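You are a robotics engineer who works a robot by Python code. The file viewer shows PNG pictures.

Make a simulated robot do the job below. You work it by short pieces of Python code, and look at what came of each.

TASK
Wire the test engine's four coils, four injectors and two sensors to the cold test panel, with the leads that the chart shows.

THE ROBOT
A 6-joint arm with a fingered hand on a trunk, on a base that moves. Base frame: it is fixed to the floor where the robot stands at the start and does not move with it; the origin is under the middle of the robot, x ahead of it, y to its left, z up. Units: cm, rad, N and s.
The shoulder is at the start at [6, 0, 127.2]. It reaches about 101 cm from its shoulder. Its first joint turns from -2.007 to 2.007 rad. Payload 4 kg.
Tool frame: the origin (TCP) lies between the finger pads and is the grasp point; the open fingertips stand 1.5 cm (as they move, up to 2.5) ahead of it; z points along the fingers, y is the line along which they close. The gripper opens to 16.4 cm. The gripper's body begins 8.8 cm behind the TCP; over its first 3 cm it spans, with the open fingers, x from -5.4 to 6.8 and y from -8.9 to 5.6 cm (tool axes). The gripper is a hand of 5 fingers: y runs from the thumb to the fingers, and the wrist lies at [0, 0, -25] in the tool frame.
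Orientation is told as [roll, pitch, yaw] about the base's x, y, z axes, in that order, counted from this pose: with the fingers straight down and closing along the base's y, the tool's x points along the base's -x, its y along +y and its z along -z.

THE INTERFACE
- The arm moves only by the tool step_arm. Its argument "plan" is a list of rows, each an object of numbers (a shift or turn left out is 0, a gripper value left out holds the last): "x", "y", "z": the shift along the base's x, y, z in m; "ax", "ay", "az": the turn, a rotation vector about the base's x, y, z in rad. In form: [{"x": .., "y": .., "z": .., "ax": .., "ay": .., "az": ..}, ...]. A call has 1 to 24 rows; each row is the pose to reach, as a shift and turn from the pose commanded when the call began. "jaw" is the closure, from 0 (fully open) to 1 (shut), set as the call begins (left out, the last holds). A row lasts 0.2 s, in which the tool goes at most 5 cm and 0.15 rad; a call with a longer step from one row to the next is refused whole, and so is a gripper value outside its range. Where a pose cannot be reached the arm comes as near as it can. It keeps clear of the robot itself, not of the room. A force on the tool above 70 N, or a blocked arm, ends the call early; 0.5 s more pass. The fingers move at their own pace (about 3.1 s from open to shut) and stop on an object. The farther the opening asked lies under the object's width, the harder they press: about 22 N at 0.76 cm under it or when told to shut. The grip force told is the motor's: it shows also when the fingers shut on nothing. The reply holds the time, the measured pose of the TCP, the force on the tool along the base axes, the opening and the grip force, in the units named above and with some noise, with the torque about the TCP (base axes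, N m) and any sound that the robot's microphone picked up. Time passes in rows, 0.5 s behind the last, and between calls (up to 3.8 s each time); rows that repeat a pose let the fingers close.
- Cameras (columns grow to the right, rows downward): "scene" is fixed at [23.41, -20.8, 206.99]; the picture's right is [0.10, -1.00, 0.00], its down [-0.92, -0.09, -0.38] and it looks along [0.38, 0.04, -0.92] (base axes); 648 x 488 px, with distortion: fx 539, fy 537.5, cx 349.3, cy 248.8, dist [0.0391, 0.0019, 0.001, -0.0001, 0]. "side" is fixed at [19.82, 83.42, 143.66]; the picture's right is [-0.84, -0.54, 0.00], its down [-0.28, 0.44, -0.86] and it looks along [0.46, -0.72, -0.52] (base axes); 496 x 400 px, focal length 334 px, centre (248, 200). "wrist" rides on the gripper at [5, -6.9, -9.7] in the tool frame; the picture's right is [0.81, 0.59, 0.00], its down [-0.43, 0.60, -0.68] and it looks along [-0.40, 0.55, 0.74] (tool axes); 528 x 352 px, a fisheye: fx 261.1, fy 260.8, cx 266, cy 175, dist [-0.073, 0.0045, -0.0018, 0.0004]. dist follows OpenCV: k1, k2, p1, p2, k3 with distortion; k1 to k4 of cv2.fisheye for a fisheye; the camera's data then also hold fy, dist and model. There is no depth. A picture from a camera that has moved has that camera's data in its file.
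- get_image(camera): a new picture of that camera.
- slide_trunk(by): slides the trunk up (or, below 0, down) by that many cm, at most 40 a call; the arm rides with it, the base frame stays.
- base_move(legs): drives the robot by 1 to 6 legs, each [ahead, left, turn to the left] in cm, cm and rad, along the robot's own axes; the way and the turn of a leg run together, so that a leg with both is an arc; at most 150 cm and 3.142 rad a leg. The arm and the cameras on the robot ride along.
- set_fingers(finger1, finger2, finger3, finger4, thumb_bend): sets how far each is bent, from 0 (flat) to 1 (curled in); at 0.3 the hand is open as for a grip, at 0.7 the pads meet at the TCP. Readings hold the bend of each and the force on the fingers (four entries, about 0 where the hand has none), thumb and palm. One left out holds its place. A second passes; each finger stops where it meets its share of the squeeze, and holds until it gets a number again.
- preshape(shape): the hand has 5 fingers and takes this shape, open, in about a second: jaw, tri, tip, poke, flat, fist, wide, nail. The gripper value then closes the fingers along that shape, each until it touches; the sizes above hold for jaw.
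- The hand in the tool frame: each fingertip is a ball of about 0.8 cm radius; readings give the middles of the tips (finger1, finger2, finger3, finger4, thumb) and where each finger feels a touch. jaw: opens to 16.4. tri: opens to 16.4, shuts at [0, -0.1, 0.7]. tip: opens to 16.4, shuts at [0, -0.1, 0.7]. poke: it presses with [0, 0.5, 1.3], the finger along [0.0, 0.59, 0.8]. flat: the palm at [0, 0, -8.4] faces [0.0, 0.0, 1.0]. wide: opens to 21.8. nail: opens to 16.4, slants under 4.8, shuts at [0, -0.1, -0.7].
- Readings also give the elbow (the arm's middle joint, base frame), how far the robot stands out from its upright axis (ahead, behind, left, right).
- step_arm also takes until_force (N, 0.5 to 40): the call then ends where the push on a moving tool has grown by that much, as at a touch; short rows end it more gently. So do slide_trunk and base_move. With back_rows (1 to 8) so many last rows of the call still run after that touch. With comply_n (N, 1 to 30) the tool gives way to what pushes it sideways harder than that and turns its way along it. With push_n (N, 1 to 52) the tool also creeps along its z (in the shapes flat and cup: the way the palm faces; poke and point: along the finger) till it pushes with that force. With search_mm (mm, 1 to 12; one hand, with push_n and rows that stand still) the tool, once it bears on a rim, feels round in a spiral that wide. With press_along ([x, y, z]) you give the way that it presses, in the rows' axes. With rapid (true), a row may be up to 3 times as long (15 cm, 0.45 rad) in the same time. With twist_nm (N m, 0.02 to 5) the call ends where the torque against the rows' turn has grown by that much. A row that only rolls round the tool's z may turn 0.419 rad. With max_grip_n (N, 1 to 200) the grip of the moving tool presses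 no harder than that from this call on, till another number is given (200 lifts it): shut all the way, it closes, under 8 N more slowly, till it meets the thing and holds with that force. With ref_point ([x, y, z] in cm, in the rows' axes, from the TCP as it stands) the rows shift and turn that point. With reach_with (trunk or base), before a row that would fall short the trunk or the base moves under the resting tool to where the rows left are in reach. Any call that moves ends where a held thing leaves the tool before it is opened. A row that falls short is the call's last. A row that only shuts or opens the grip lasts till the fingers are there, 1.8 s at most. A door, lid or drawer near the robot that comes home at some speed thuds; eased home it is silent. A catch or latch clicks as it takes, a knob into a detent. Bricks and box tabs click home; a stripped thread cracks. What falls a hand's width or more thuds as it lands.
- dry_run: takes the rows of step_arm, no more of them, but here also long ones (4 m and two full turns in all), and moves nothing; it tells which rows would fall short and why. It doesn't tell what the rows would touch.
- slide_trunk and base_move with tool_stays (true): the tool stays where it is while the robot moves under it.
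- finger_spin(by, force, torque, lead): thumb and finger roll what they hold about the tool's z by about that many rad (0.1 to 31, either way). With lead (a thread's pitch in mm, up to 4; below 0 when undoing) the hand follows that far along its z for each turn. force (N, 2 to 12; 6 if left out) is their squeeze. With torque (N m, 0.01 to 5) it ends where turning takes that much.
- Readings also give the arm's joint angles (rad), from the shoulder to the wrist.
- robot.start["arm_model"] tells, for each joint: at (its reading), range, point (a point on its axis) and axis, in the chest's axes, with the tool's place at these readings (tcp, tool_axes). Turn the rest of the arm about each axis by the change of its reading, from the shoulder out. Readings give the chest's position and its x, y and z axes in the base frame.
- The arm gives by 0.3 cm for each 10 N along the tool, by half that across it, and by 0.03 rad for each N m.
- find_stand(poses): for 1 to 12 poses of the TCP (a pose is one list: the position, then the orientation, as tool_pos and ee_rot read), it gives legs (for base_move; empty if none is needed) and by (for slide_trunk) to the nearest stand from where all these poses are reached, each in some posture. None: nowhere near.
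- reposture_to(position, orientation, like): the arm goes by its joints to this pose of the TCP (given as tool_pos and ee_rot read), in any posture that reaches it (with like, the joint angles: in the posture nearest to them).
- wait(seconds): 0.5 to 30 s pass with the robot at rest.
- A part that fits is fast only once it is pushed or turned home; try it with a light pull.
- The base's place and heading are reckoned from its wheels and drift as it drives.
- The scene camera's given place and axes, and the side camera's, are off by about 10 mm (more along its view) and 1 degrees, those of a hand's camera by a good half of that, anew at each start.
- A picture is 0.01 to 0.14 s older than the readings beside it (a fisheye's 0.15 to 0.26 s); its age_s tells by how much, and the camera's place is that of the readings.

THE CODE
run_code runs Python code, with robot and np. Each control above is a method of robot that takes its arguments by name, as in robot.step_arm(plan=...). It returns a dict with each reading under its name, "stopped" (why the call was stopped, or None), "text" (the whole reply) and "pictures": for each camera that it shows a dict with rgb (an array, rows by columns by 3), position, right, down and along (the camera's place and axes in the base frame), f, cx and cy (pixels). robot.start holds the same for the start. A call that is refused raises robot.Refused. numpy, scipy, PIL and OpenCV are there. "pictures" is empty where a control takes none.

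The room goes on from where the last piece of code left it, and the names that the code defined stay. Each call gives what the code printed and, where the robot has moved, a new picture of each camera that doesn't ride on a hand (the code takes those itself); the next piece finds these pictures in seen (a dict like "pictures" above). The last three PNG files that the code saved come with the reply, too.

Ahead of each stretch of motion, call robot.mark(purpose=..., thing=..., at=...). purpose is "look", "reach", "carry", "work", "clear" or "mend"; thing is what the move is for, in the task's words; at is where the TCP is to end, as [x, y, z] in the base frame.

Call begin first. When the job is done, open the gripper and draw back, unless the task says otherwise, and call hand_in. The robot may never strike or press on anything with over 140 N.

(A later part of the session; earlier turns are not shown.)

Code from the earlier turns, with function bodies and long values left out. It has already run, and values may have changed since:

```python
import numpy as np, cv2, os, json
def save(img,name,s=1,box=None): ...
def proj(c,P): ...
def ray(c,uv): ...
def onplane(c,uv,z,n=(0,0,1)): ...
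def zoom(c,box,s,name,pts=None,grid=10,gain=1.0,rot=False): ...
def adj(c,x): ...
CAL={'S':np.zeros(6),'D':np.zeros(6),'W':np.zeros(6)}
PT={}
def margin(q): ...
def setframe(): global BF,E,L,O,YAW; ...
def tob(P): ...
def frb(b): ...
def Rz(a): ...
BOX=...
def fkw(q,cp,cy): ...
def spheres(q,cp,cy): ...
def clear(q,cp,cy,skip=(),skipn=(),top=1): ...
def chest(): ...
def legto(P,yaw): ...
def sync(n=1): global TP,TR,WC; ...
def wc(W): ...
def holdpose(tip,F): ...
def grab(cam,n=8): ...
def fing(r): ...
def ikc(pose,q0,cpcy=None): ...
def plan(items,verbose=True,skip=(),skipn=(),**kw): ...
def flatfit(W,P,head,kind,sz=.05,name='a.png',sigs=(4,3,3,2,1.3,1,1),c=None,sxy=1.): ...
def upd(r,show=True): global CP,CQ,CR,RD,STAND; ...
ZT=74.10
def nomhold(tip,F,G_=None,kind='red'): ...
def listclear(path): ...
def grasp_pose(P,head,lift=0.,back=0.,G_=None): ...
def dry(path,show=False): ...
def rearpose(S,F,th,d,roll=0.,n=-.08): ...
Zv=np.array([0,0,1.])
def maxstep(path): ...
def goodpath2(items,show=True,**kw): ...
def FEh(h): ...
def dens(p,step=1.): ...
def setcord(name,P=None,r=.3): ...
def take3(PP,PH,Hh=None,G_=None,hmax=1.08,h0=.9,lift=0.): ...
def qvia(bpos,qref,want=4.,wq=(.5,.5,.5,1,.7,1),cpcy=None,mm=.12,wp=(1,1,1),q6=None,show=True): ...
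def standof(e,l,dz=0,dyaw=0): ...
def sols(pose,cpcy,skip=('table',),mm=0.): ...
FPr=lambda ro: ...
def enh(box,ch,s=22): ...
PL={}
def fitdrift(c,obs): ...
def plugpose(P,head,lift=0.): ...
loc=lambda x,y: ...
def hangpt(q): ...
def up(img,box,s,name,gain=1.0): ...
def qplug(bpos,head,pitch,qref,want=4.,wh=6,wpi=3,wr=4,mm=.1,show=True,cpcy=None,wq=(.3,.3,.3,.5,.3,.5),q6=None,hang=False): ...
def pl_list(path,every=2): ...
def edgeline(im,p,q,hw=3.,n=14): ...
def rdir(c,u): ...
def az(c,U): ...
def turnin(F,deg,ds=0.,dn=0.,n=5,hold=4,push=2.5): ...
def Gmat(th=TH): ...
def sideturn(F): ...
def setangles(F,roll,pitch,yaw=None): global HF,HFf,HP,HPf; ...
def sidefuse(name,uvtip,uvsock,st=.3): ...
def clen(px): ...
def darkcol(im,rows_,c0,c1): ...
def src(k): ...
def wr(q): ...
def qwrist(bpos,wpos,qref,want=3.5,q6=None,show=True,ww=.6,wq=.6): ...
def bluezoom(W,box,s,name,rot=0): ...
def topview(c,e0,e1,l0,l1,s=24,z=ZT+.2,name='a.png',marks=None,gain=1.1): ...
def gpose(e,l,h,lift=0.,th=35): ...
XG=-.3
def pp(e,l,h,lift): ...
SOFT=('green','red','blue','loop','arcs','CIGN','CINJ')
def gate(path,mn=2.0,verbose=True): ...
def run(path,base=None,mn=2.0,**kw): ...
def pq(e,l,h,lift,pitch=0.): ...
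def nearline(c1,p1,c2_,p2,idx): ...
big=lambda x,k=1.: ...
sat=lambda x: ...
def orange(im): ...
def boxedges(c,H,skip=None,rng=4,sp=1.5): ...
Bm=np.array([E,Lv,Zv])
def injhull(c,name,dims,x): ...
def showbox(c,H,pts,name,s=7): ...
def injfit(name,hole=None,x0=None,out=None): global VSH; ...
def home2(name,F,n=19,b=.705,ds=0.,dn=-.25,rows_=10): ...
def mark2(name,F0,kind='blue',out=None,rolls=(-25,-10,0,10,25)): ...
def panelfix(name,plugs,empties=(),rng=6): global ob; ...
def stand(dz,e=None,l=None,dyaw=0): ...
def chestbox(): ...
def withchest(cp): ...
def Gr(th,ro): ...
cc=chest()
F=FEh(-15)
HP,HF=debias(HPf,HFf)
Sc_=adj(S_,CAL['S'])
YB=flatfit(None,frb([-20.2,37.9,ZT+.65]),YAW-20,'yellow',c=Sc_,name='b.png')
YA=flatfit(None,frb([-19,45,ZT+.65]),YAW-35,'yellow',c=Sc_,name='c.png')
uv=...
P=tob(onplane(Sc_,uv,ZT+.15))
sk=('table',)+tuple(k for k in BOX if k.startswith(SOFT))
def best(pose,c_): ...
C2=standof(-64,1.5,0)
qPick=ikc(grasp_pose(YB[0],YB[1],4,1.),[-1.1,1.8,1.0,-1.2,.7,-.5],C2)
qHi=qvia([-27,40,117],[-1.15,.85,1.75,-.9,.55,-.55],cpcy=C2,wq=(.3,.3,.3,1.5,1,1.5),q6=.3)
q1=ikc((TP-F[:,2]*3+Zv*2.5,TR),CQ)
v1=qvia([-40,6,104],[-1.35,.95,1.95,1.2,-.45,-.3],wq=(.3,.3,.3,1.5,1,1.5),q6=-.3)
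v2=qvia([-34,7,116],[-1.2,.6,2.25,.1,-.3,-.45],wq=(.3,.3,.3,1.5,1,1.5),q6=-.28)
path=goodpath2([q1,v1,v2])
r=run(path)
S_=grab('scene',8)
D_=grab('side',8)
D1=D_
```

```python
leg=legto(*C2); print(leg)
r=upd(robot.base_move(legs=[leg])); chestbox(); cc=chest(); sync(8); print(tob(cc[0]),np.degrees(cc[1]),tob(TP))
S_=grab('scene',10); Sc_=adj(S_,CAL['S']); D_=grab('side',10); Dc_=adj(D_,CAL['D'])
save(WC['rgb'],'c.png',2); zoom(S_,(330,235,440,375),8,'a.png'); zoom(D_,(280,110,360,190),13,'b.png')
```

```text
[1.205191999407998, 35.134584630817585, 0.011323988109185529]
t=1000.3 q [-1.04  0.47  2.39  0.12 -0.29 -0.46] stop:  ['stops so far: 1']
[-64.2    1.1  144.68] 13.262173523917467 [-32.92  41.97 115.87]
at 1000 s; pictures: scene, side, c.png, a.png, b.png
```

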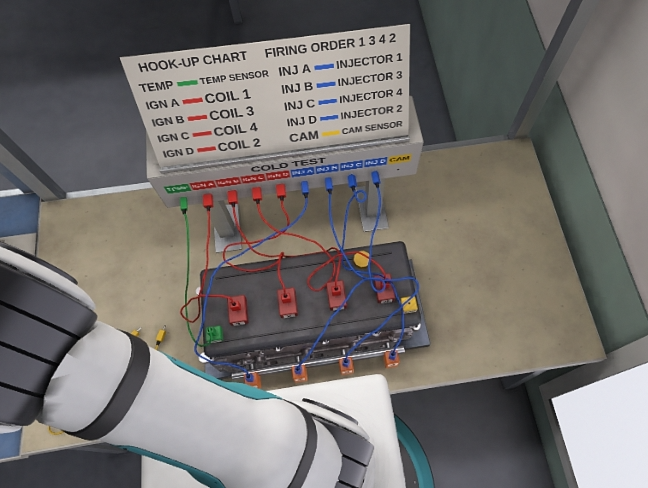

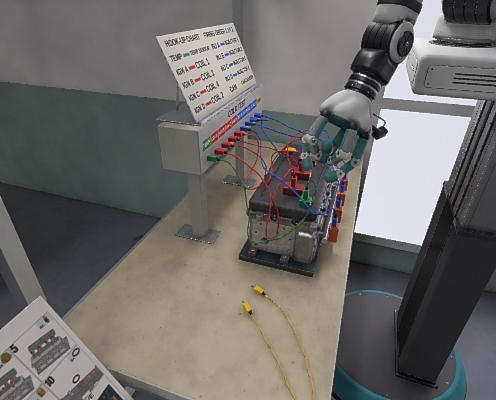

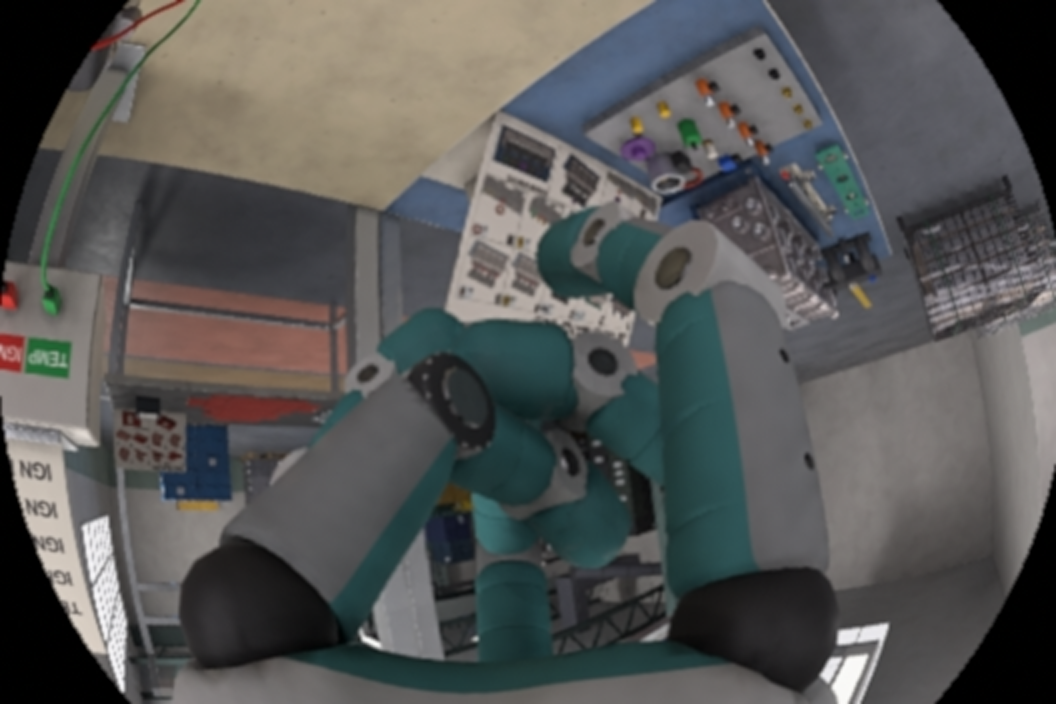

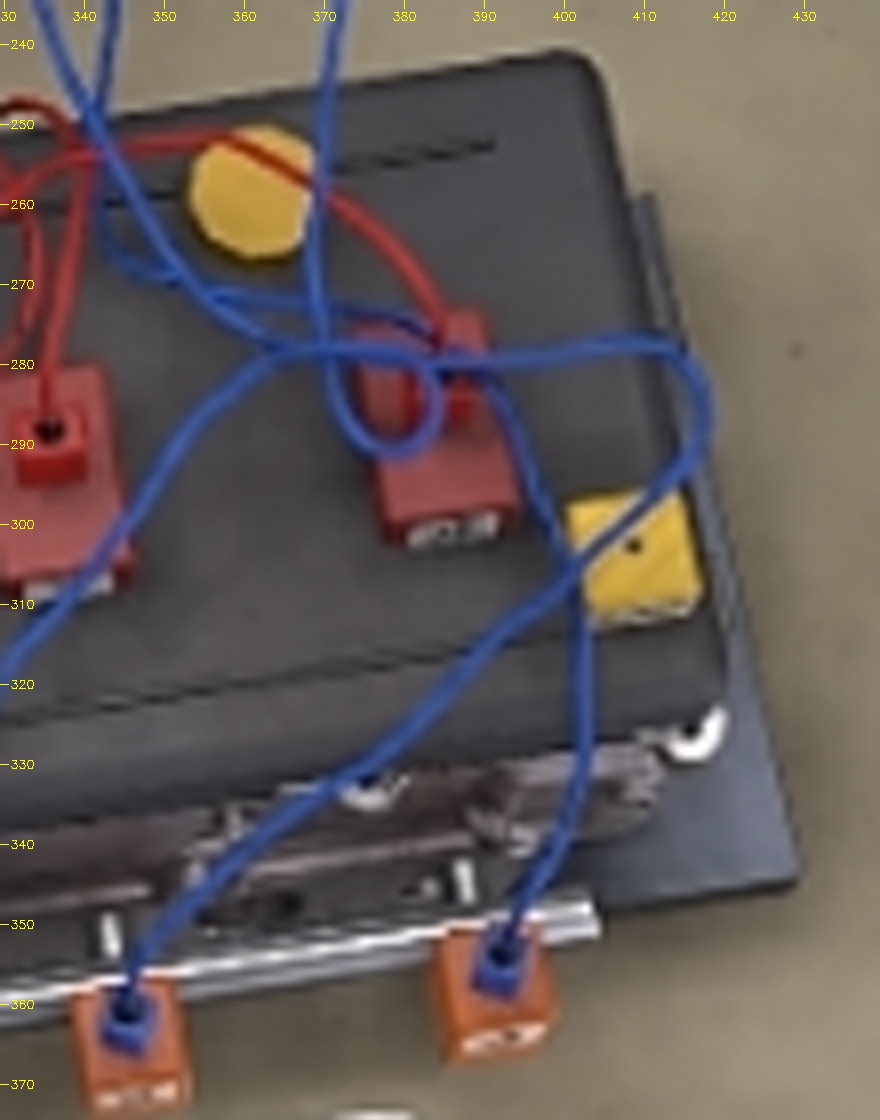

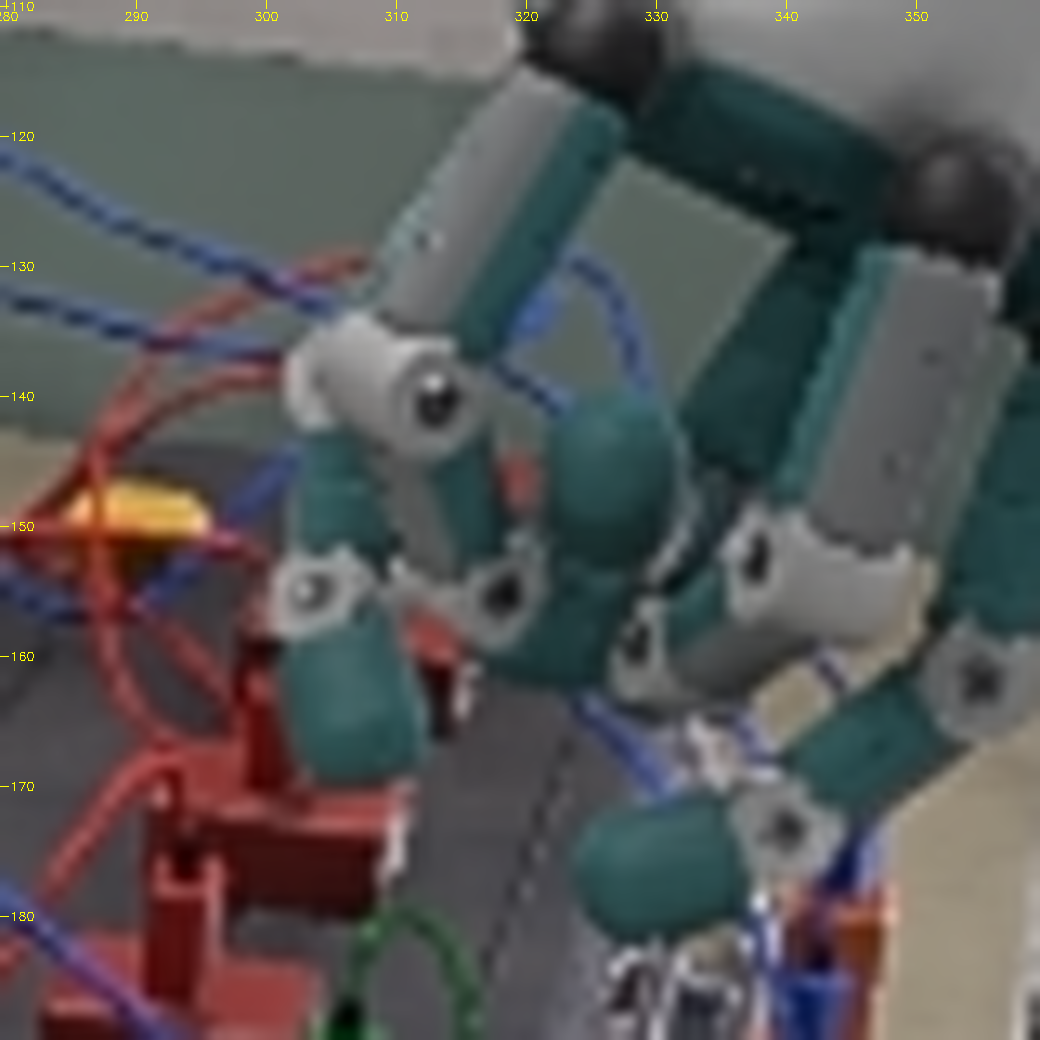

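```python
Dc1=adj(D1,CAL['D'])
def tri(su,dpoly,z0=88,z1=110):
    dp=dens(np.array(dpoly,float),.2); out=[]
    for u in su:
        zs=np.arange(z0,z1,.1); P=np.array([onplane(Sc_,np.array(u,float),z) for z in zs]); U=proj(Dc1,P)
        d=np.linalg.norm(U[:,None]-dp[None],axis=2).min(1); loc=[i for i in range(1,len(d)-1) if d[i]<=d[i-1] and d[i]<d[i+1] and d[i]<1.]
        print(u,[tob(P[i]).round(1).tolist() for i in loc],round(d.min(),1)); out.append(P[d.argmin()])
    return np.array(out)
zoom(D1,(295,115,355,185),15,'b.png')
print('INJB'); tri([(389,280),(400,279),(411,277.5),(416,281),(417.5,287),(415,293),(408,299),(401,306),(392,314),(380,328),(365,337)],[(313,135),(316,131),(320,128.5),(324,130),(327,134),(329,141),(331,149),(334,158),(337,168),(342,176)])
print('INJC'); tri([(392,284),(396,294),(400,303),(402.5,314),(402.5,328),(400,338)],[(313,136),(320,139),(326,143),(332,150),(339,157),(345,165),(346,170)])
print(tob(PT['cam']), proj(Dc1,PT['cam']), proj(Sc_,PT['cam']))
```

```text
INJB
(389, 280) [[-24.0, -17.0, 102.0]] 0.0
(400, 279) [[-23.9, -19.4, 101.3]] 0.1
(411, 277.5) [[-23.6, -21.8, 100.5]] 0.1
(416, 281) [[-24.7, -22.6, 100.9]] 0.1
(417.5, 287) [[-25.9, -22.7, 100.6]] 0.1
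(415, 293) [[-26.9, -22.1, 99.9]] 0.1
(408, 299) [[-27.8, -20.5, 99.3]] 0.1
(401, 306) [[-28.7, -18.9, 98.0]] 0.0
(392, 314) [[-29.7, -17.0, 96.5]] 0.1
(380, 328) [[-31.6, -14.2, 93.9]] 0.1
(365, 337) [[-32.8, -10.8, 93.0]] 0.0
INJC
(392, 284) [[-24.0, -17.8, 99.2]] 0.1
(396, 294) [[-26.0, -18.4, 98.2]] 0.1
(400, 303) [[-27.7, -19.0, 97.0]] 0.1
(402.5, 314) [[-29.7, -19.3, 95.1]] 0.1
(402.5, 328) [[-32.2, -19.0, 93.1]] 0.1
(400, 338) [[-33.9, -18.3, 91.8]] 0.1
[-27.72 -20.98  96.13] [[326.45 143.44]] [[408.75 302.86]]
at 1000 s; pictures: b.png
```

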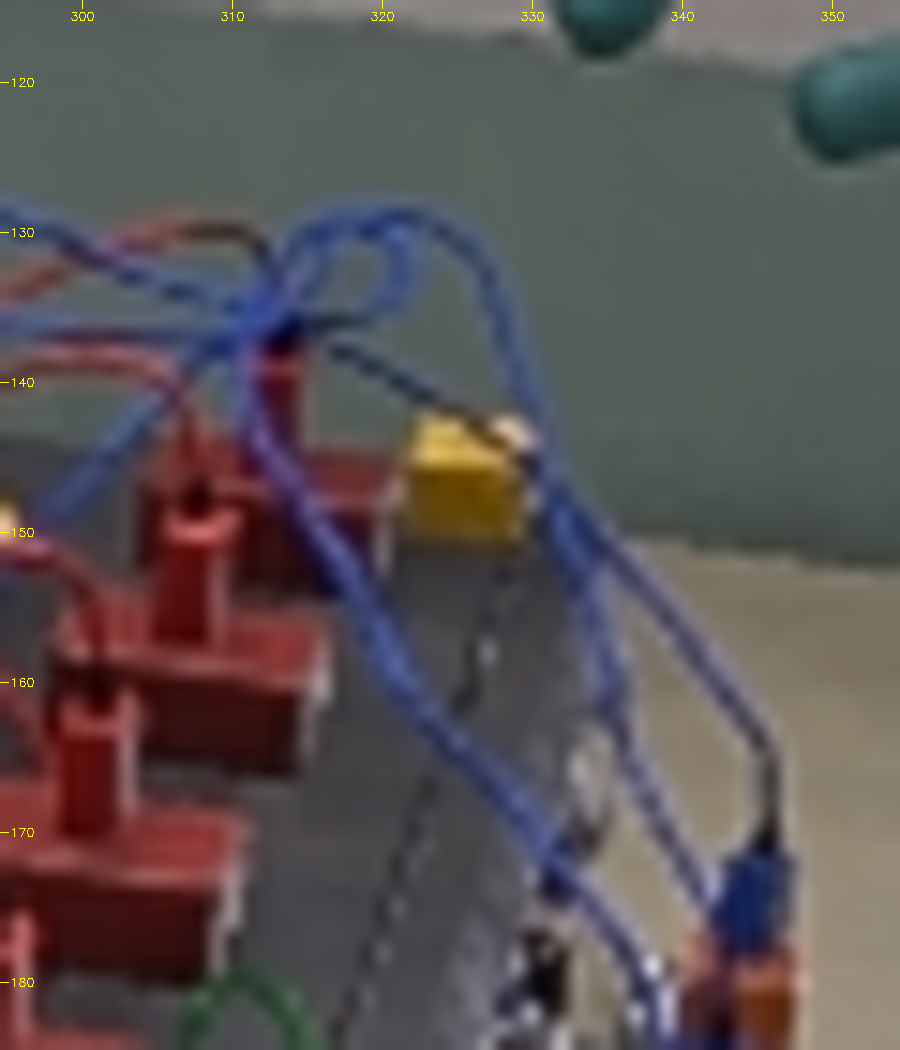

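```python
setcord('blue3',dens([[-24,-17,102],[-23.9,-19.4,101.3],[-23.6,-21.8,100.5],[-24.7,-22.6,100.9],[-25.9,-22.7,100.6],[-27.8,-20.5,99.3],[-28.7,-18.9,98],[-31.6,-14.2,93.9],[-32.8,-10.8,93],[-36,-6,90]],1.5))
setcord('blue4',dens([[-24,-17.8,99.2],[-27.7,-19,97],[-32.2,-19,93.1],[-36,-16.5,90]],1.5))
PP,PH=YB
qPick=ikc(grasp_pose(PP,PH,4,1.),qPick); print(qPick)
v1=qvia([-31,43,106],[-1.08,.8,2.15,-.35,.05,-.45],wq=(.3,.3,.3,1.5,3,1.5))
v2=qvia([-26,41,92],[-1.1,1.2,1.7,-.95,.42,-.43],wq=(.3,.3,.3,1.5,1,1.5),q6=.3)
path=goodpath2([v1,v2,qPick]); listclear(path); gate(path)
```

```text
[-1.09  1.65  1.23 -1.28  0.64 -0.44]
   via [-31.  43. 106.] [-1.01  0.77  2.06 -0.35  0.05 -0.45] (13.5, 'chest', 'fore') plug dir [ 0.29 -0.66 -0.69] from i1 33
   via [-26.  41.  92.] [-1.06  1.22  1.63 -0.95  0.42 -0.43] (6.4, 'blue1~7', 'cam') plug dir [ 0.73 -0.62 -0.28] from i1 28
rows 17 margin 0.22 dq 0.14 q end [-1.09  1.65  1.23 -1.28  0.64 -0.44] min clear [(4.2, 'red1~17', 'cam', 16), (4.8, 'red1~17', 'cam', 15)] end (4.2, 'red1~17', 'cam', 16)
   way [[-33, 42, 115], [-33, 43, 113], [-32, 43, 111], [-32, 43, 109], [-31, 43, 107], [-31, 43, 105], [-30, 43, 103], [-29, 42, 101], [-29, 42, 99], [-28, 42, 97], [-27, 41, 95], [-26, 41, 92], [-25, 41, 90], [-24, 40, 87], [-23, 40, 84], [-23, 39, 81], [-22, 39, 79]] min|j6| 0.030 dry True
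0 [-33.  42. 115.] [-1.03  0.5   2.35  0.06 -0.25 -0.46] [(8.7, 'chest', 'wrist'), (20.2, 'blue1~7', 'f4tip')]
2 [-32.  43. 111.] [-1.02  0.62  2.21 -0.14 -0.1  -0.44] [(11.8, 'chest', 'fore'), (18.2, 'blue1~7', 'thpip')]
4 [-31.  43. 107.] [-1.01  0.75  2.08 -0.25  0.03 -0.52] [(13.4, 'chest', 'fore'), (15.5, 'blue1~7', 'cam')]
6 [-30.  43. 103.] [-1.02  0.87  1.96 -0.49  0.15 -0.46] [(12.2, 'blue1~7', 'cam'), (12.6, 'blue1~8', 'cam')]
8 [-29.  42.  99.] [-1.03  1.    1.84 -0.67  0.26 -0.44] [(9.4, 'blue1~7', 'cam'), (9.8, 'blue1~8', 'cam')]
10 [-27.  41.  95.] [-1.05  1.14  1.71 -0.85  0.36 -0.44] [(7.2, 'blue1~7', 'cam'), (7.7, 'blue1~8', 'cam')]
12 [-25.  41.  90.] [-1.07  1.3   1.55 -1.03  0.47 -0.43] [(6.1, 'blue1~7', 'cam'), (6.4, 'blue1~6', 'cam')]
14 [-23.  40.  84.] [-1.08  1.5   1.37 -1.18  0.57 -0.44] [(6.2, 'red1~19', 'cam'), (6.3, 'blue1~7', 'cam')]
16 [-22.  39.  79.] [-1.09  1.65  1.23 -1.28  0.64 -0.44] [(4.2, 'red1~17', 'cam'), (4.2, 'table', 'f1tip')]
   gate (4.8, (6.8, 'chest', 'fore'), 16)
at 1000 s; pictures: scene, side
```

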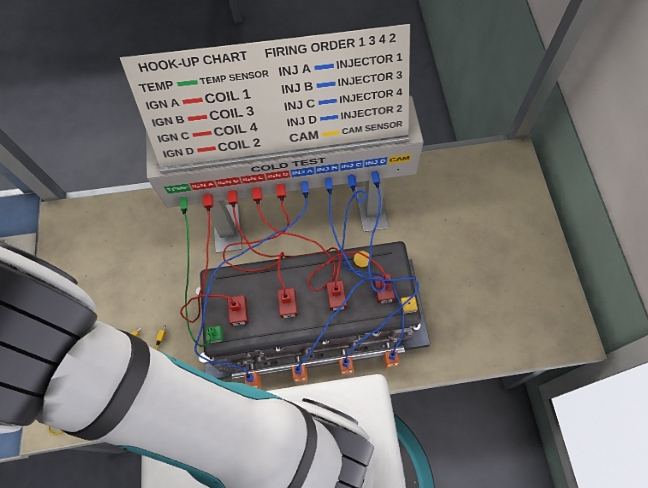

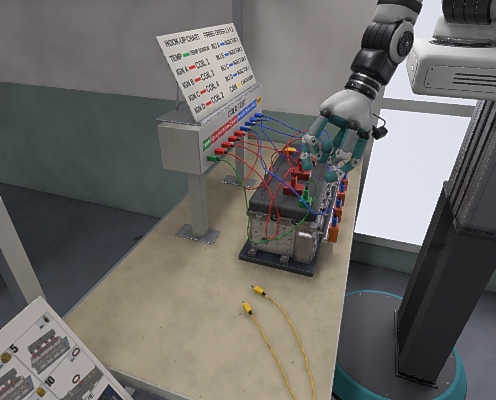

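```python
r=run(path); fing(r); sync(8)
if r['arrived']:
    PP,PH=flatfit(WC,PP,PH,'yellow',sigs=(6,5,4,3,3,2,1.3,1,1))
save(WC['rgb'],'c.png',2)
```

```text
gate (4.8, (6.8, 'chest', 'fore'), 16)
t=1004.2 q [-1.09  1.65  1.23 -1.29  0.64 -0.44] stop:  ['stops so far: 1']
   err [ 0.29 -0.14 -0.1 ] [-0.04 -0.    0.18] bench [-22.11  38.48  79.38]
   bend 0.63 0.63 f1 [ 2.24 -0.71  1.04] f4 [-2.18 -0.73  0.96] forces [0.1, 0.0, 0.0, 0.0, 0.0, 0.1] F bench [-0.6  0.2 -0.5]
flat: bench [-20.8   38.02  74.77] head -7.5 (bench -21.2) moved [-0.54  0.11  0.02  2.3 ] sd [0.01 0.02 0.04 0.41] cost 35
at 1004 s; pictures: scene, side, a.png, c.png
```

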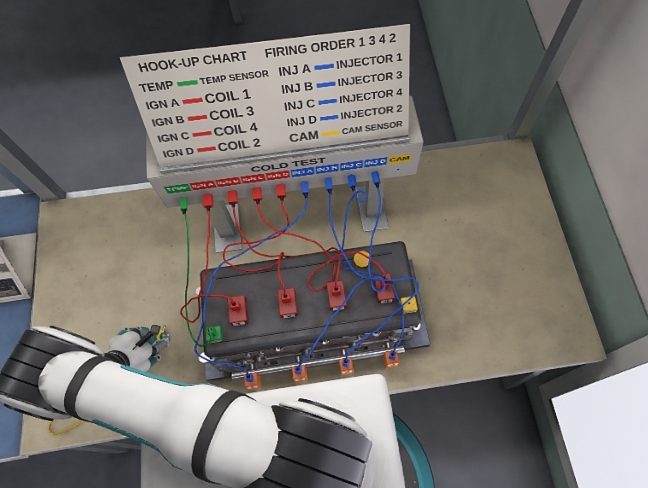

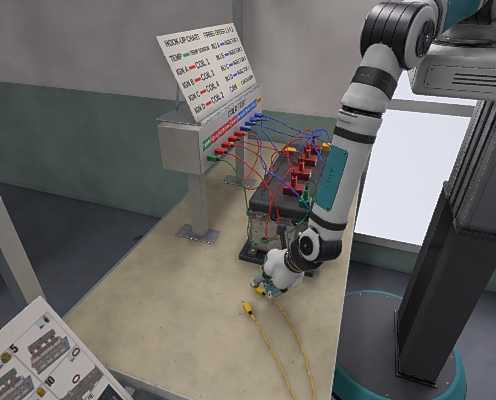

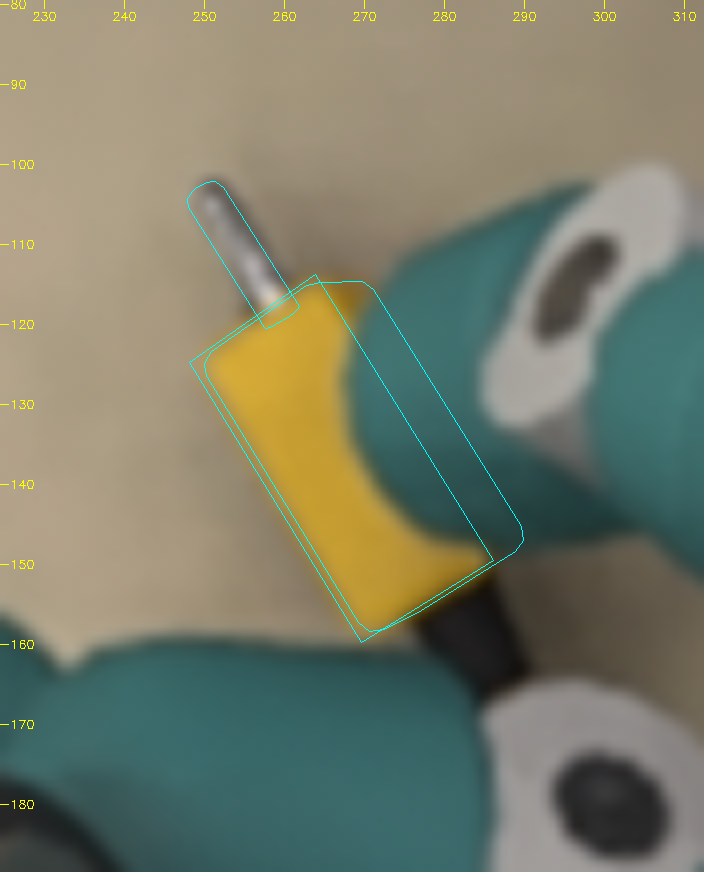

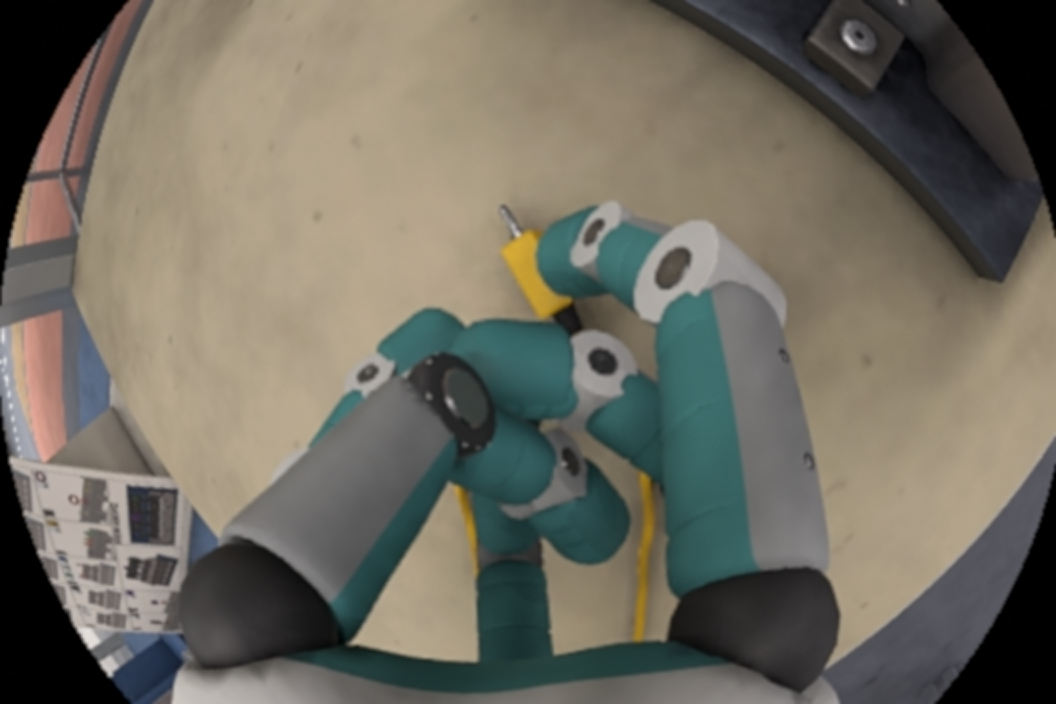

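```python
PP,PH=take3(PP,PH); save(WC['rgb'],'c.png',2)
```

```text
gate (2.8, (4.8, 'chest', 'fore'), 4)
t=1005.6 q [-1.09  1.77  1.1  -1.3   0.63 -0.47] stop:  ['stops so far: 1']
   err [-0.2   0.33 -0.05] [ 0.08  0.19 -0.13] bench [-22.07  38.84  75.43]
   bend 0.63 0.63 f1 [ 2.24 -0.71  1.04] f4 [-2.18 -0.73  0.96] forces [0.0, 0.1, 0.0, 0.0, 0.1, 0.0] F bench [ 0.6 -0.6  0.3]
flat: bench [-20.83  38.24  74.7 ] head -9.3 (bench -23.0) moved [-0.08  0.21 -0.05 -1.82] sd [0.01 0.02 0.04 0.29] cost 23
   tips in plug frame [[-0.14, 2.14, -0.29], [-0.3, -2.28, -0.37]] over bench [0.88 0.97]
t=1006.5 q [-1.09  1.77  1.1  -1.31  0.63 -0.47] stop:  ['touch: [[0.66, -0.32, 0.48], -, -, [-0.73, -0.38, 0.36], -]', 'stops so far: 1']
   bend 0.69 0.69 f1 [ 1.29 -0.32  0.78] f4 [-1.23 -0.3   0.66] forces [6.2, 0.0, 0.0, 6.4, 0.0, 0.0] F bench [ 0.4 -0.2  0.4]
t=1007.4 q [-1.09  1.77  1.1  -1.31  0.63 -0.47] stop:  ['touch: [[0.7, -0.31, 0.49], -, -, [-0.64, -0.2, 0.44], -]', 'stops so far: 1']
   bend 0.69 0.69 f1 [ 1.29 -0.32  0.78] f4 [-1.23 -0.26  0.68] forces [7.3, 0.0, 0.0, 7.3, 0.0, 0.0] F bench [ 0.7 -0.1  1.1]
   tips over bench [0.92 0.97] TIPZ -0.29
in hand: shift [0.25 0.09 0.15] roll,pitch,yaw [0.6 0.6 1.8] sd [0.02, 0.03, 0.07, 1.22, 1.04, 0.68] cost 35 co [-0.05, 0.0] tips [[-0.44, 1.21, -0.28], [-0.62, -1.3, -0.3]]
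at 1007 s; pictures: scene, side, a.png, c.png
```

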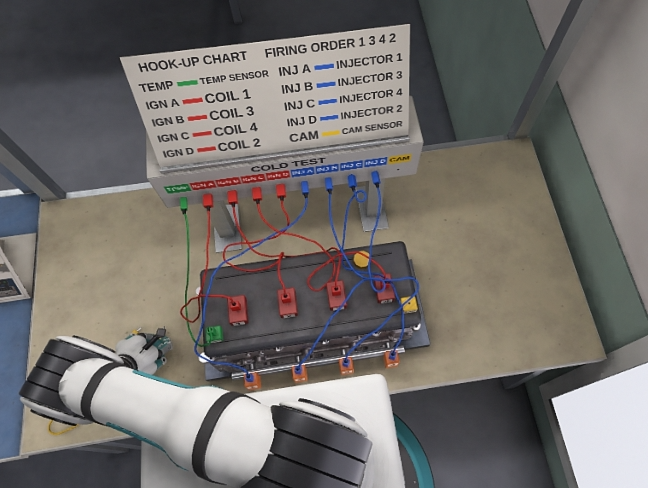

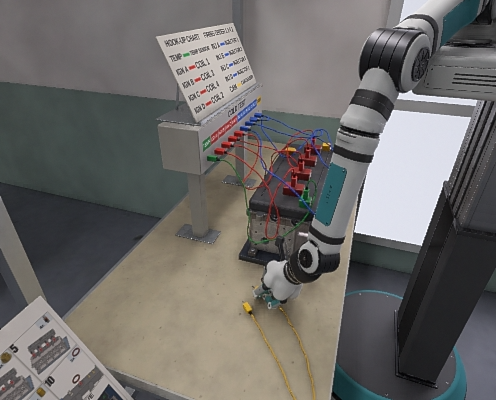

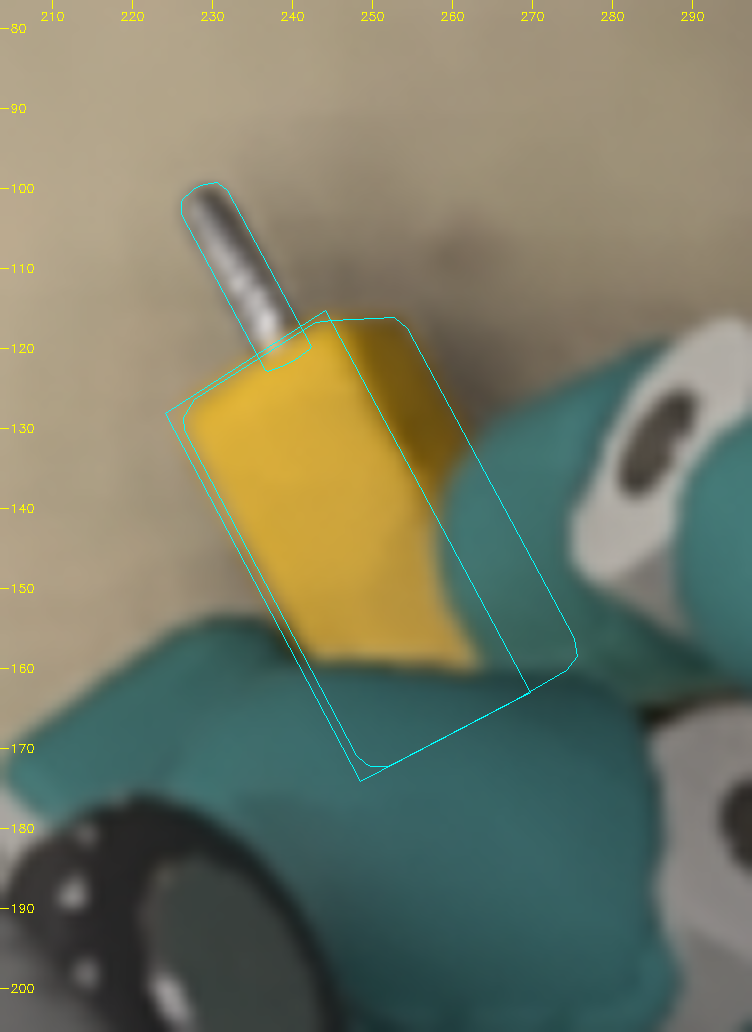

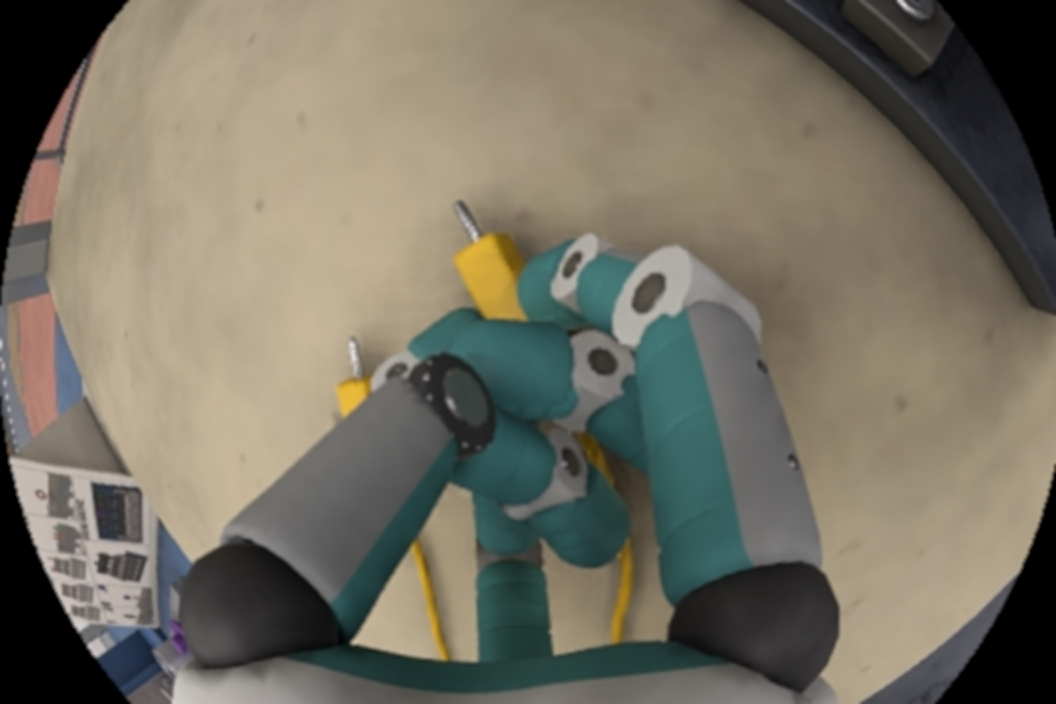

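```python
print(tob(np.array(S_['position'])))
W_=(.3,.3,.3,1.5,.8,1.5)
a0=ikc((TP+Zv*5,TR),CQ)
a1=qvia([-22,42,110],[-1.1,.7,2.0,-1.35,.62,-.42],wq=W_,q6=.4)
a2=qvia([-22,42,145],[-1.1,.0,2.1,-1.45,.65,-.3],wq=W_,q6=.4)
a3=qvia([-22,37,171],[-1.1,-.2,1.9,-1.5,.7,-.25],wq=W_,q6=.4)
b1=qvia([-22,15,173],[-.9,-.5,2.2,-1.5,.9,-.25],wq=W_,q6=.4)
b2=qvia([-21,-10,173],[-.3,-.6,2.3,-1.5,.9,-.25],wq=W_,q6=.4)
b3=qvia([-18,-32,173],[.3,-.5,2.2,-1.5,.65,-.25],wq=W_,q6=.4)
b4=qvia([-13,-44,170],[.6,-.2,2.0,-1.5,.35,-.25],wq=W_,q6=.25)
for q in (a3,b1,b2,b3,b4):
    C,r_,nm=spheres(q,*cc); o=fkw(q,*cc); print('top',(C[:,2]+r_).max().round(1),'wrist',wr(q),'elbow',tob(o[2][2]).round(0),'F',(Bm@o[1]@HF).round(2).T.tolist())
```

```text
[-59.98  -2.08 206.99]
   via [-22.  42. 110.] [-1.11  0.83  1.92 -1.35  0.61 -0.42] (15.8, 'blue1~7', 'f1dip') plug dir [ 0.94 -0.33  0.01] from i1 37
   via [-22.  42. 145.] [-1.13 -0.01  2.24 -1.45  0.65 -0.3 ] (23.9, 'chest', 'wrist') plug dir [ 0.92 -0.38  0.11] from i1 64
   via [-21.9  37.1 171. ] [-1.26 -0.19  1.99 -1.48  1.21 -0.25] (38.9, 'chest', 'wrist') plug dir [ 0.63 -0.73  0.25] from i1 86
   via [-14.1  18.  171.5] [-0.59 -0.21  1.59 -0.45  1.3  -0.25] (39.7, 'ch3', 'f1tip') plug dir [-0.13 -0.7  -0.71] from i1 86
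   via [-13.  -12.4 171.6] [ 0.06 -0.21  1.59 -0.45  1.3  -0.25] (38.8, 'ch3', 'f1tip') plug dir [-0.52 -0.48 -0.7 ] from i1 90
   via [-17.9 -32.1 173. ] [ 0.23 -0.19  1.95 -1.49  1.15 -0.25] (36.0, 'wall', 'f4tip') plug dir [-0.65 -0.73  0.22] from i1 98
   via [-13. -44. 170.] [ 0.64 -0.1   1.89 -1.5   0.35 -0.25] (24.0, 'wall', 'f4tip') plug dir [-0.35 -0.94  0.08] from i1 103
top 186.4 wrist [-46.7  36.5 174.7] elbow [-59.  -2. 180.] F [[0.62, -0.75, 0.23], [-0.15, -0.4, -0.91], [0.77, 0.53, -0.36]]
top 196.7 wrist [-28.7  20.7 191.4] elbow [-61.  -1. 180.] F [[-0.15, -0.68, -0.72], [-0.57, 0.65, -0.5], [0.81, 0.33, -0.49]]
top 196.7 wrist [-22.8  -1.4 191.4] elbow [-62.   1. 180.] F [[-0.54, -0.45, -0.71], [-0.06, 0.86, -0.5], [0.84, -0.23, -0.49]]
top 186.4 wrist [-22.   -7.8 176.4] elbow [-61.   2. 180.] F [[-0.67, -0.72, 0.2], [-0.37, 0.09, -0.92], [0.65, -0.69, -0.33]]
top 186.5 wrist [-26.  -23.6 175.4] elbow [-58.   1. 180.] F [[-0.37, -0.93, 0.05], [-0.31, 0.07, -0.95], [0.88, -0.36, -0.32]]
at 1007 s; pictures: none, as the robot has not moved
```

```python
def hangv(q):
    p,R=fkw(q,*cc)[:2]; Fw=R@HF; a=Fw[:,0]; n=Fw[:,2]
    h=-a*np.array([1,1,0]); k=max(0,-a[2])
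    return tob(p+R@HP-a*2.3+h*4+n*np.array([1,1,0])*3*k)
for q in ([.3,-.21,1.98,-1.5,1.25,-.25],[.3,-.21,1.8,-1.15,1.28,-.7],[.3,-.21,1.8,-1.15,1.28,-1.2],[.3,-.21,1.95,-1.45,1.28,-1.0]):
    q=np.array(q); C,r_,nm=spheres(q,*cc); t=tob(fkw(q,*cc)[0]); h=hangv(q); sh=np.array([-58.5,1.1])
    print(q,'tcp z %.0f r %.0f'%(t[2],np.linalg.norm(t[:2]-sh)),'hang r %.0f'%np.linalg.norm(h[:2]-sh),'top %.0f'%(C[:,2]+r_).max(),margin(q).min().round(2),(Bm@fkw(q,*cc)[1]@HF)[:,0].round(2))
```

```text
[ 0.3  -0.21  1.98 -1.5   1.25 -0.25] tcp z 173 r 50 hang r 52 top 186 0.1 [-0.77 -0.6   0.23]
[ 0.3  -0.21  1.8  -1.15  1.28 -0.7 ] tcp z 173 r 49 hang r 50 top 189 0.1 [-0.7  -0.69  0.17]
[ 0.3  -0.21  1.8  -1.15  1.28 -1.2 ] tcp z 173 r 49 hang r 48 top 189 0.1 [-0.41 -0.8   0.43]
[ 0.3  -0.21  1.95 -1.45  1.28 -1.  ] tcp z 173 r 50 hang r 49 top 186 0.1 [-0.41 -0.66  0.63]
at 1007 s; pictures: none, as the robot has not moved
```

```python
aT=np.array([-1.36,-.21,1.8,-1.15,1.27,-.85]); print(tob(fkw(aT,*cc)[0]),hangv(aT))
a1=qvia([-23,43,110],[-1.1,.7,2.0,-1.3,.7,-.5],wq=W_,q6=.4)
a2=qvia([-24,43,145],[-1.2,.0,2.1,-1.25,.95,-.65],wq=W_,q6=.4)
path=plan([a0,a1,a2,aT],verbose=False,step=4.6,rstep=.135); print(len(path),maxstep(path),dry(path)); pl_list(path,3); gate(path)
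```

```text
[-27.5   39.5  173.28] [-31.14  42.64 172.46]
   via [-23.  43. 110.] [-1.16  0.86  1.88 -1.3   0.68 -0.5 ] (16.6, 'blue1~7', 'f1tip') plug dir [ 0.95 -0.29  0.06] from i1 37
   via [-24.  43. 145.] [-1.25  0.1   2.1  -1.25  0.94 -0.65] (26.8, 'chest', 'kn') plug dir [ 0.9  -0.34  0.28] from i1 64
23 (np.float64(4.510470369913064), 0.0577843895584371) True
0 [-22.  39.  78.] [-1.09  1.7   1.19 -1.33  0.62 -0.44] h -23 p 0 r -0 [(2.7, 'table', 'f4tip'), (3.5, 'green~17', 'cam')]
3 [-22.  40.  91.] [-1.1   1.32  1.56 -1.34  0.63 -0.44] h -22 p 1 r -1 [(7.2, 'red1~17', 'f1dip'), (7.5, 'red1~16', 'f1tip')]
6 [-23.  42. 105.] [-1.14  0.98  1.82 -1.31  0.67 -0.48] h -19 p 3 r -3 [(13.1, 'blue1~7', 'f1dip'), (13.6, 'blue1~8', 'f1dip')]
9 [-23.  44. 118.] [-1.18  0.68  1.95 -1.29  0.72 -0.52] h -17 p 6 r -11 [(19.0, 'chest', 'fore'), (22.5, 'blue1~8', 'f1tip')]
12 [-23.  45. 132.] [-1.21  0.38  2.05 -1.28  0.81 -0.58] h -16 p 11 r -18 [(22.2, 'chest', 'wrist'), (30.1, 'ch1', 'f1tip')]
15 [-24.  43. 145.] [-1.25  0.1   2.1  -1.25  0.94 -0.65] h -15 p 16 r -25 [(26.7, 'chest', 'kn'), (34.4, 'ch3', 'f1tip')]
18 [-25.  42. 158.] [-1.3  -0.08  2.02 -1.21  1.09 -0.74] h -15 p 18 r -34 [(33.5, 'chest', 'kn'), (40.3, 'ch3', 'f1tip')]
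21 [-27.  40. 172.] [-1.35 -0.2   1.83 -1.16  1.24 -0.83] h -19 p 17 r -43 [(41.3, 'chest', 'fore'), (46.5, 'frameL', 'f4tip')]
22 [-27.  40. 174.] [-1.36 -0.21  1.8  -1.15  1.27 -0.85] h -20 p 16 r -44 [(41.3, 'chest', 'fore'), (47.0, 'frameL', 'f4tip')]
   gate (4.2, (6.2, 'chest', 'fore'), 0)
at 1007 s; pictures: scene, side
```

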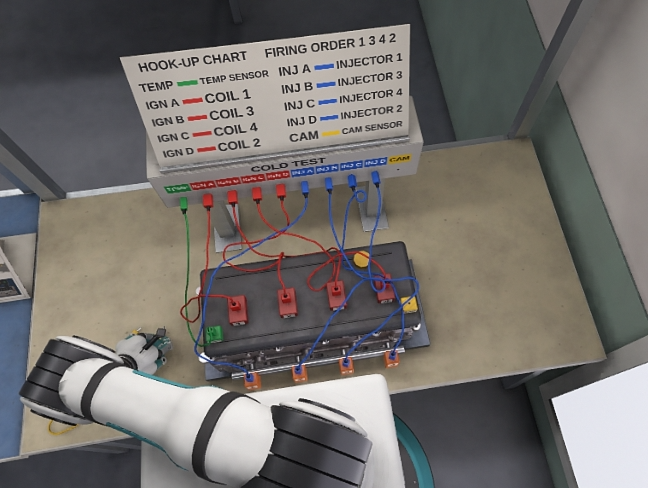

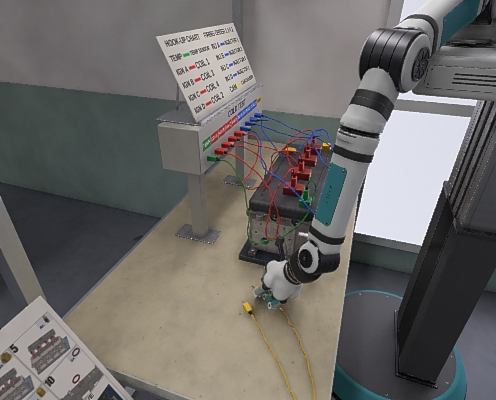

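```python
robot.mark(purpose='carry',thing='yellow lead over the engine, plug to the cam sensor',at=[float(x) for x in holdpose(PT['cam'],FEh(36))[0]])
r=run(path); fing(r); sync(4); save(WC['rgb'],'c.png',2)
D_=grab('side',1); S_=grab('scene',1); save(D_['rgb'],'b.png',2)
```

```text
gate (4.2, (6.2, 'chest', 'fore'), 0)
t=1013.2 q [-1.36 -0.2   1.78 -1.15  1.28 -0.86] stop:  ['touch: [[0.69, -0.19, 0.39], -, -, [-0.75, -0.1, 0.37], -]', 'stops so far: 1']
   err [ 0.23 -0.05  0.2 ] [-0.14  0.04 -0.16] bench [-27.26  39.57 173.73]
   bend 0.69 0.7 f1 [ 1.35 -0.17  0.7 ] f4 [-1.24 -0.05  0.66] forces [7.6, 0.0, 0.1, 7.5, 0.1, 0.0] F bench [ 0.2 -0.1  0.2]
at 1014 s; pictures: scene, side, c.png, b.png
```

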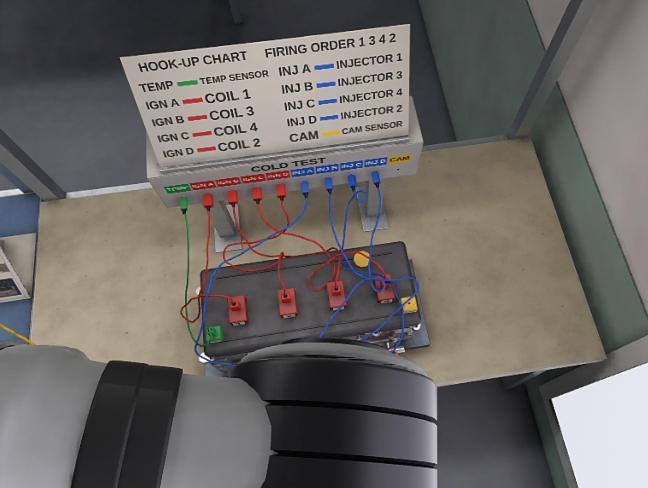

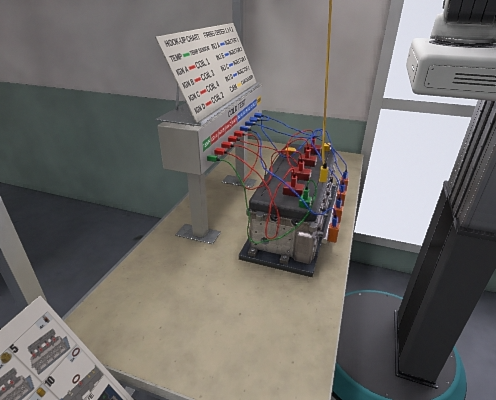

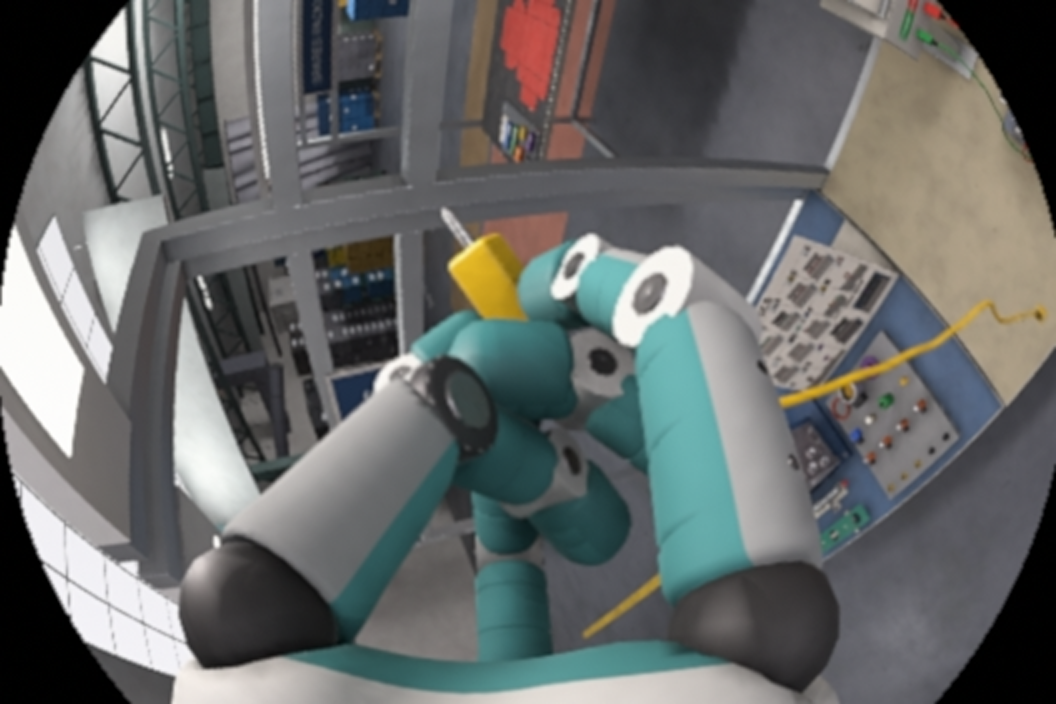

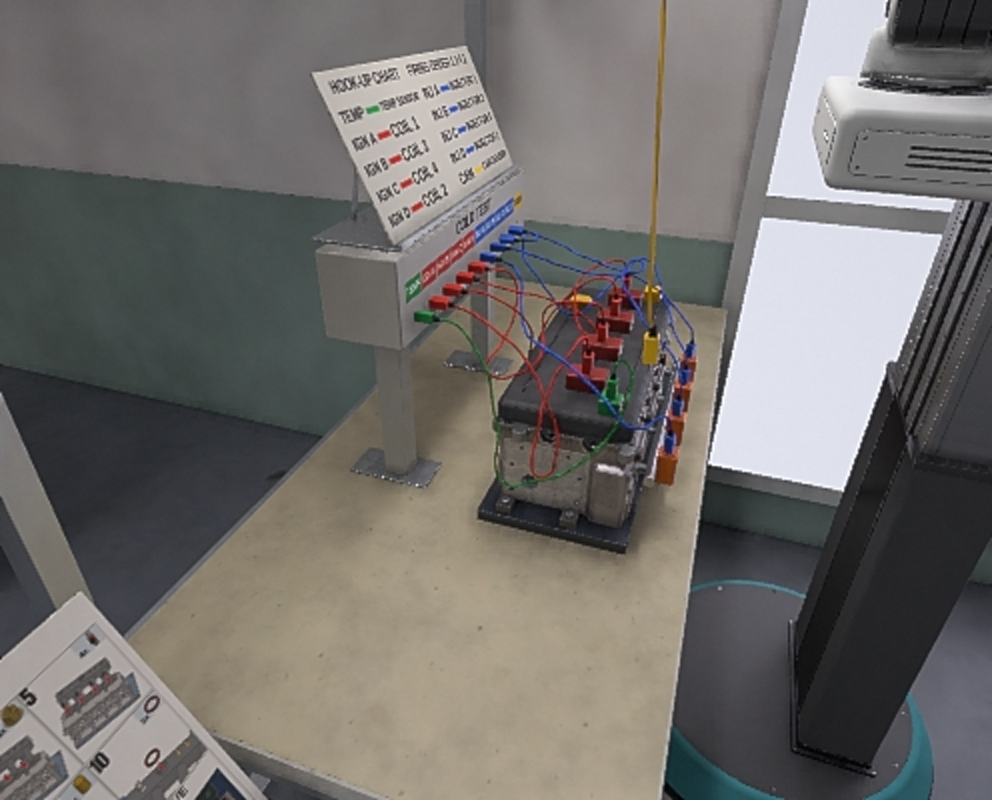

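```python
def tri2(obs):
    A=np.zeros((3,3)); b=np.zeros(3)
    for c,u in obs:
        d=np.squeeze(ray(c,np.array(u,float))); d=d/np.linalg.norm(d); M=np.eye(3)-np.outer(d,d); A+=M; b+=M@np.array(c['position'])
    return np.linalg.solve(A,b)
Dc_=adj(D_,CAL['D']); Pf=tri2([(Dc_,(325,174)),(wc(WC),(520,157))]); print(tob(Pf),tob(TP),hangv(CQ))
rel_=Rz(CQ[0])@(Pf-TP)
def freeat(q): return tob(fkw(q,*cc)[0]+Rz(-q[0])@rel_)
for q0 in np.arange(-1.36,.9,.25):
    q=CQ.copy(); q[0]=q0; print(round(q0,2),tob(fkw(q,*cc)[0]).round(0),freeat(q).round(0))
```

```text
[-34.96  42.82 115.45] [-27.26  39.58 173.73] [-31.09  42.73 172.87]
-1.36 [-27.  40. 174.] [-35.  43. 115.]
-1.11 [-19.  31. 174.] [-26.  36. 115.]
-0.86 [-13.  20. 174.] [-18.  27. 115.]
-0.61 [-10.   8. 174.] [-13.  16. 115.]
-0.36 [ -9.  -4. 174.] [-11.   4. 115.]
-0.11 [-12. -16. 174.] [-11.  -8. 115.]
0.14 [-18. -27. 174.] [-15. -19. 115.]
0.39 [-26. -36. 174.] [-21. -29. 115.]
0.64 [-36. -43. 174.] [-30. -37. 115.]
0.89 [-48. -47. 174.] [-40. -43. 115.]
at 1014 s; pictures: none, as the robot has not moved
```

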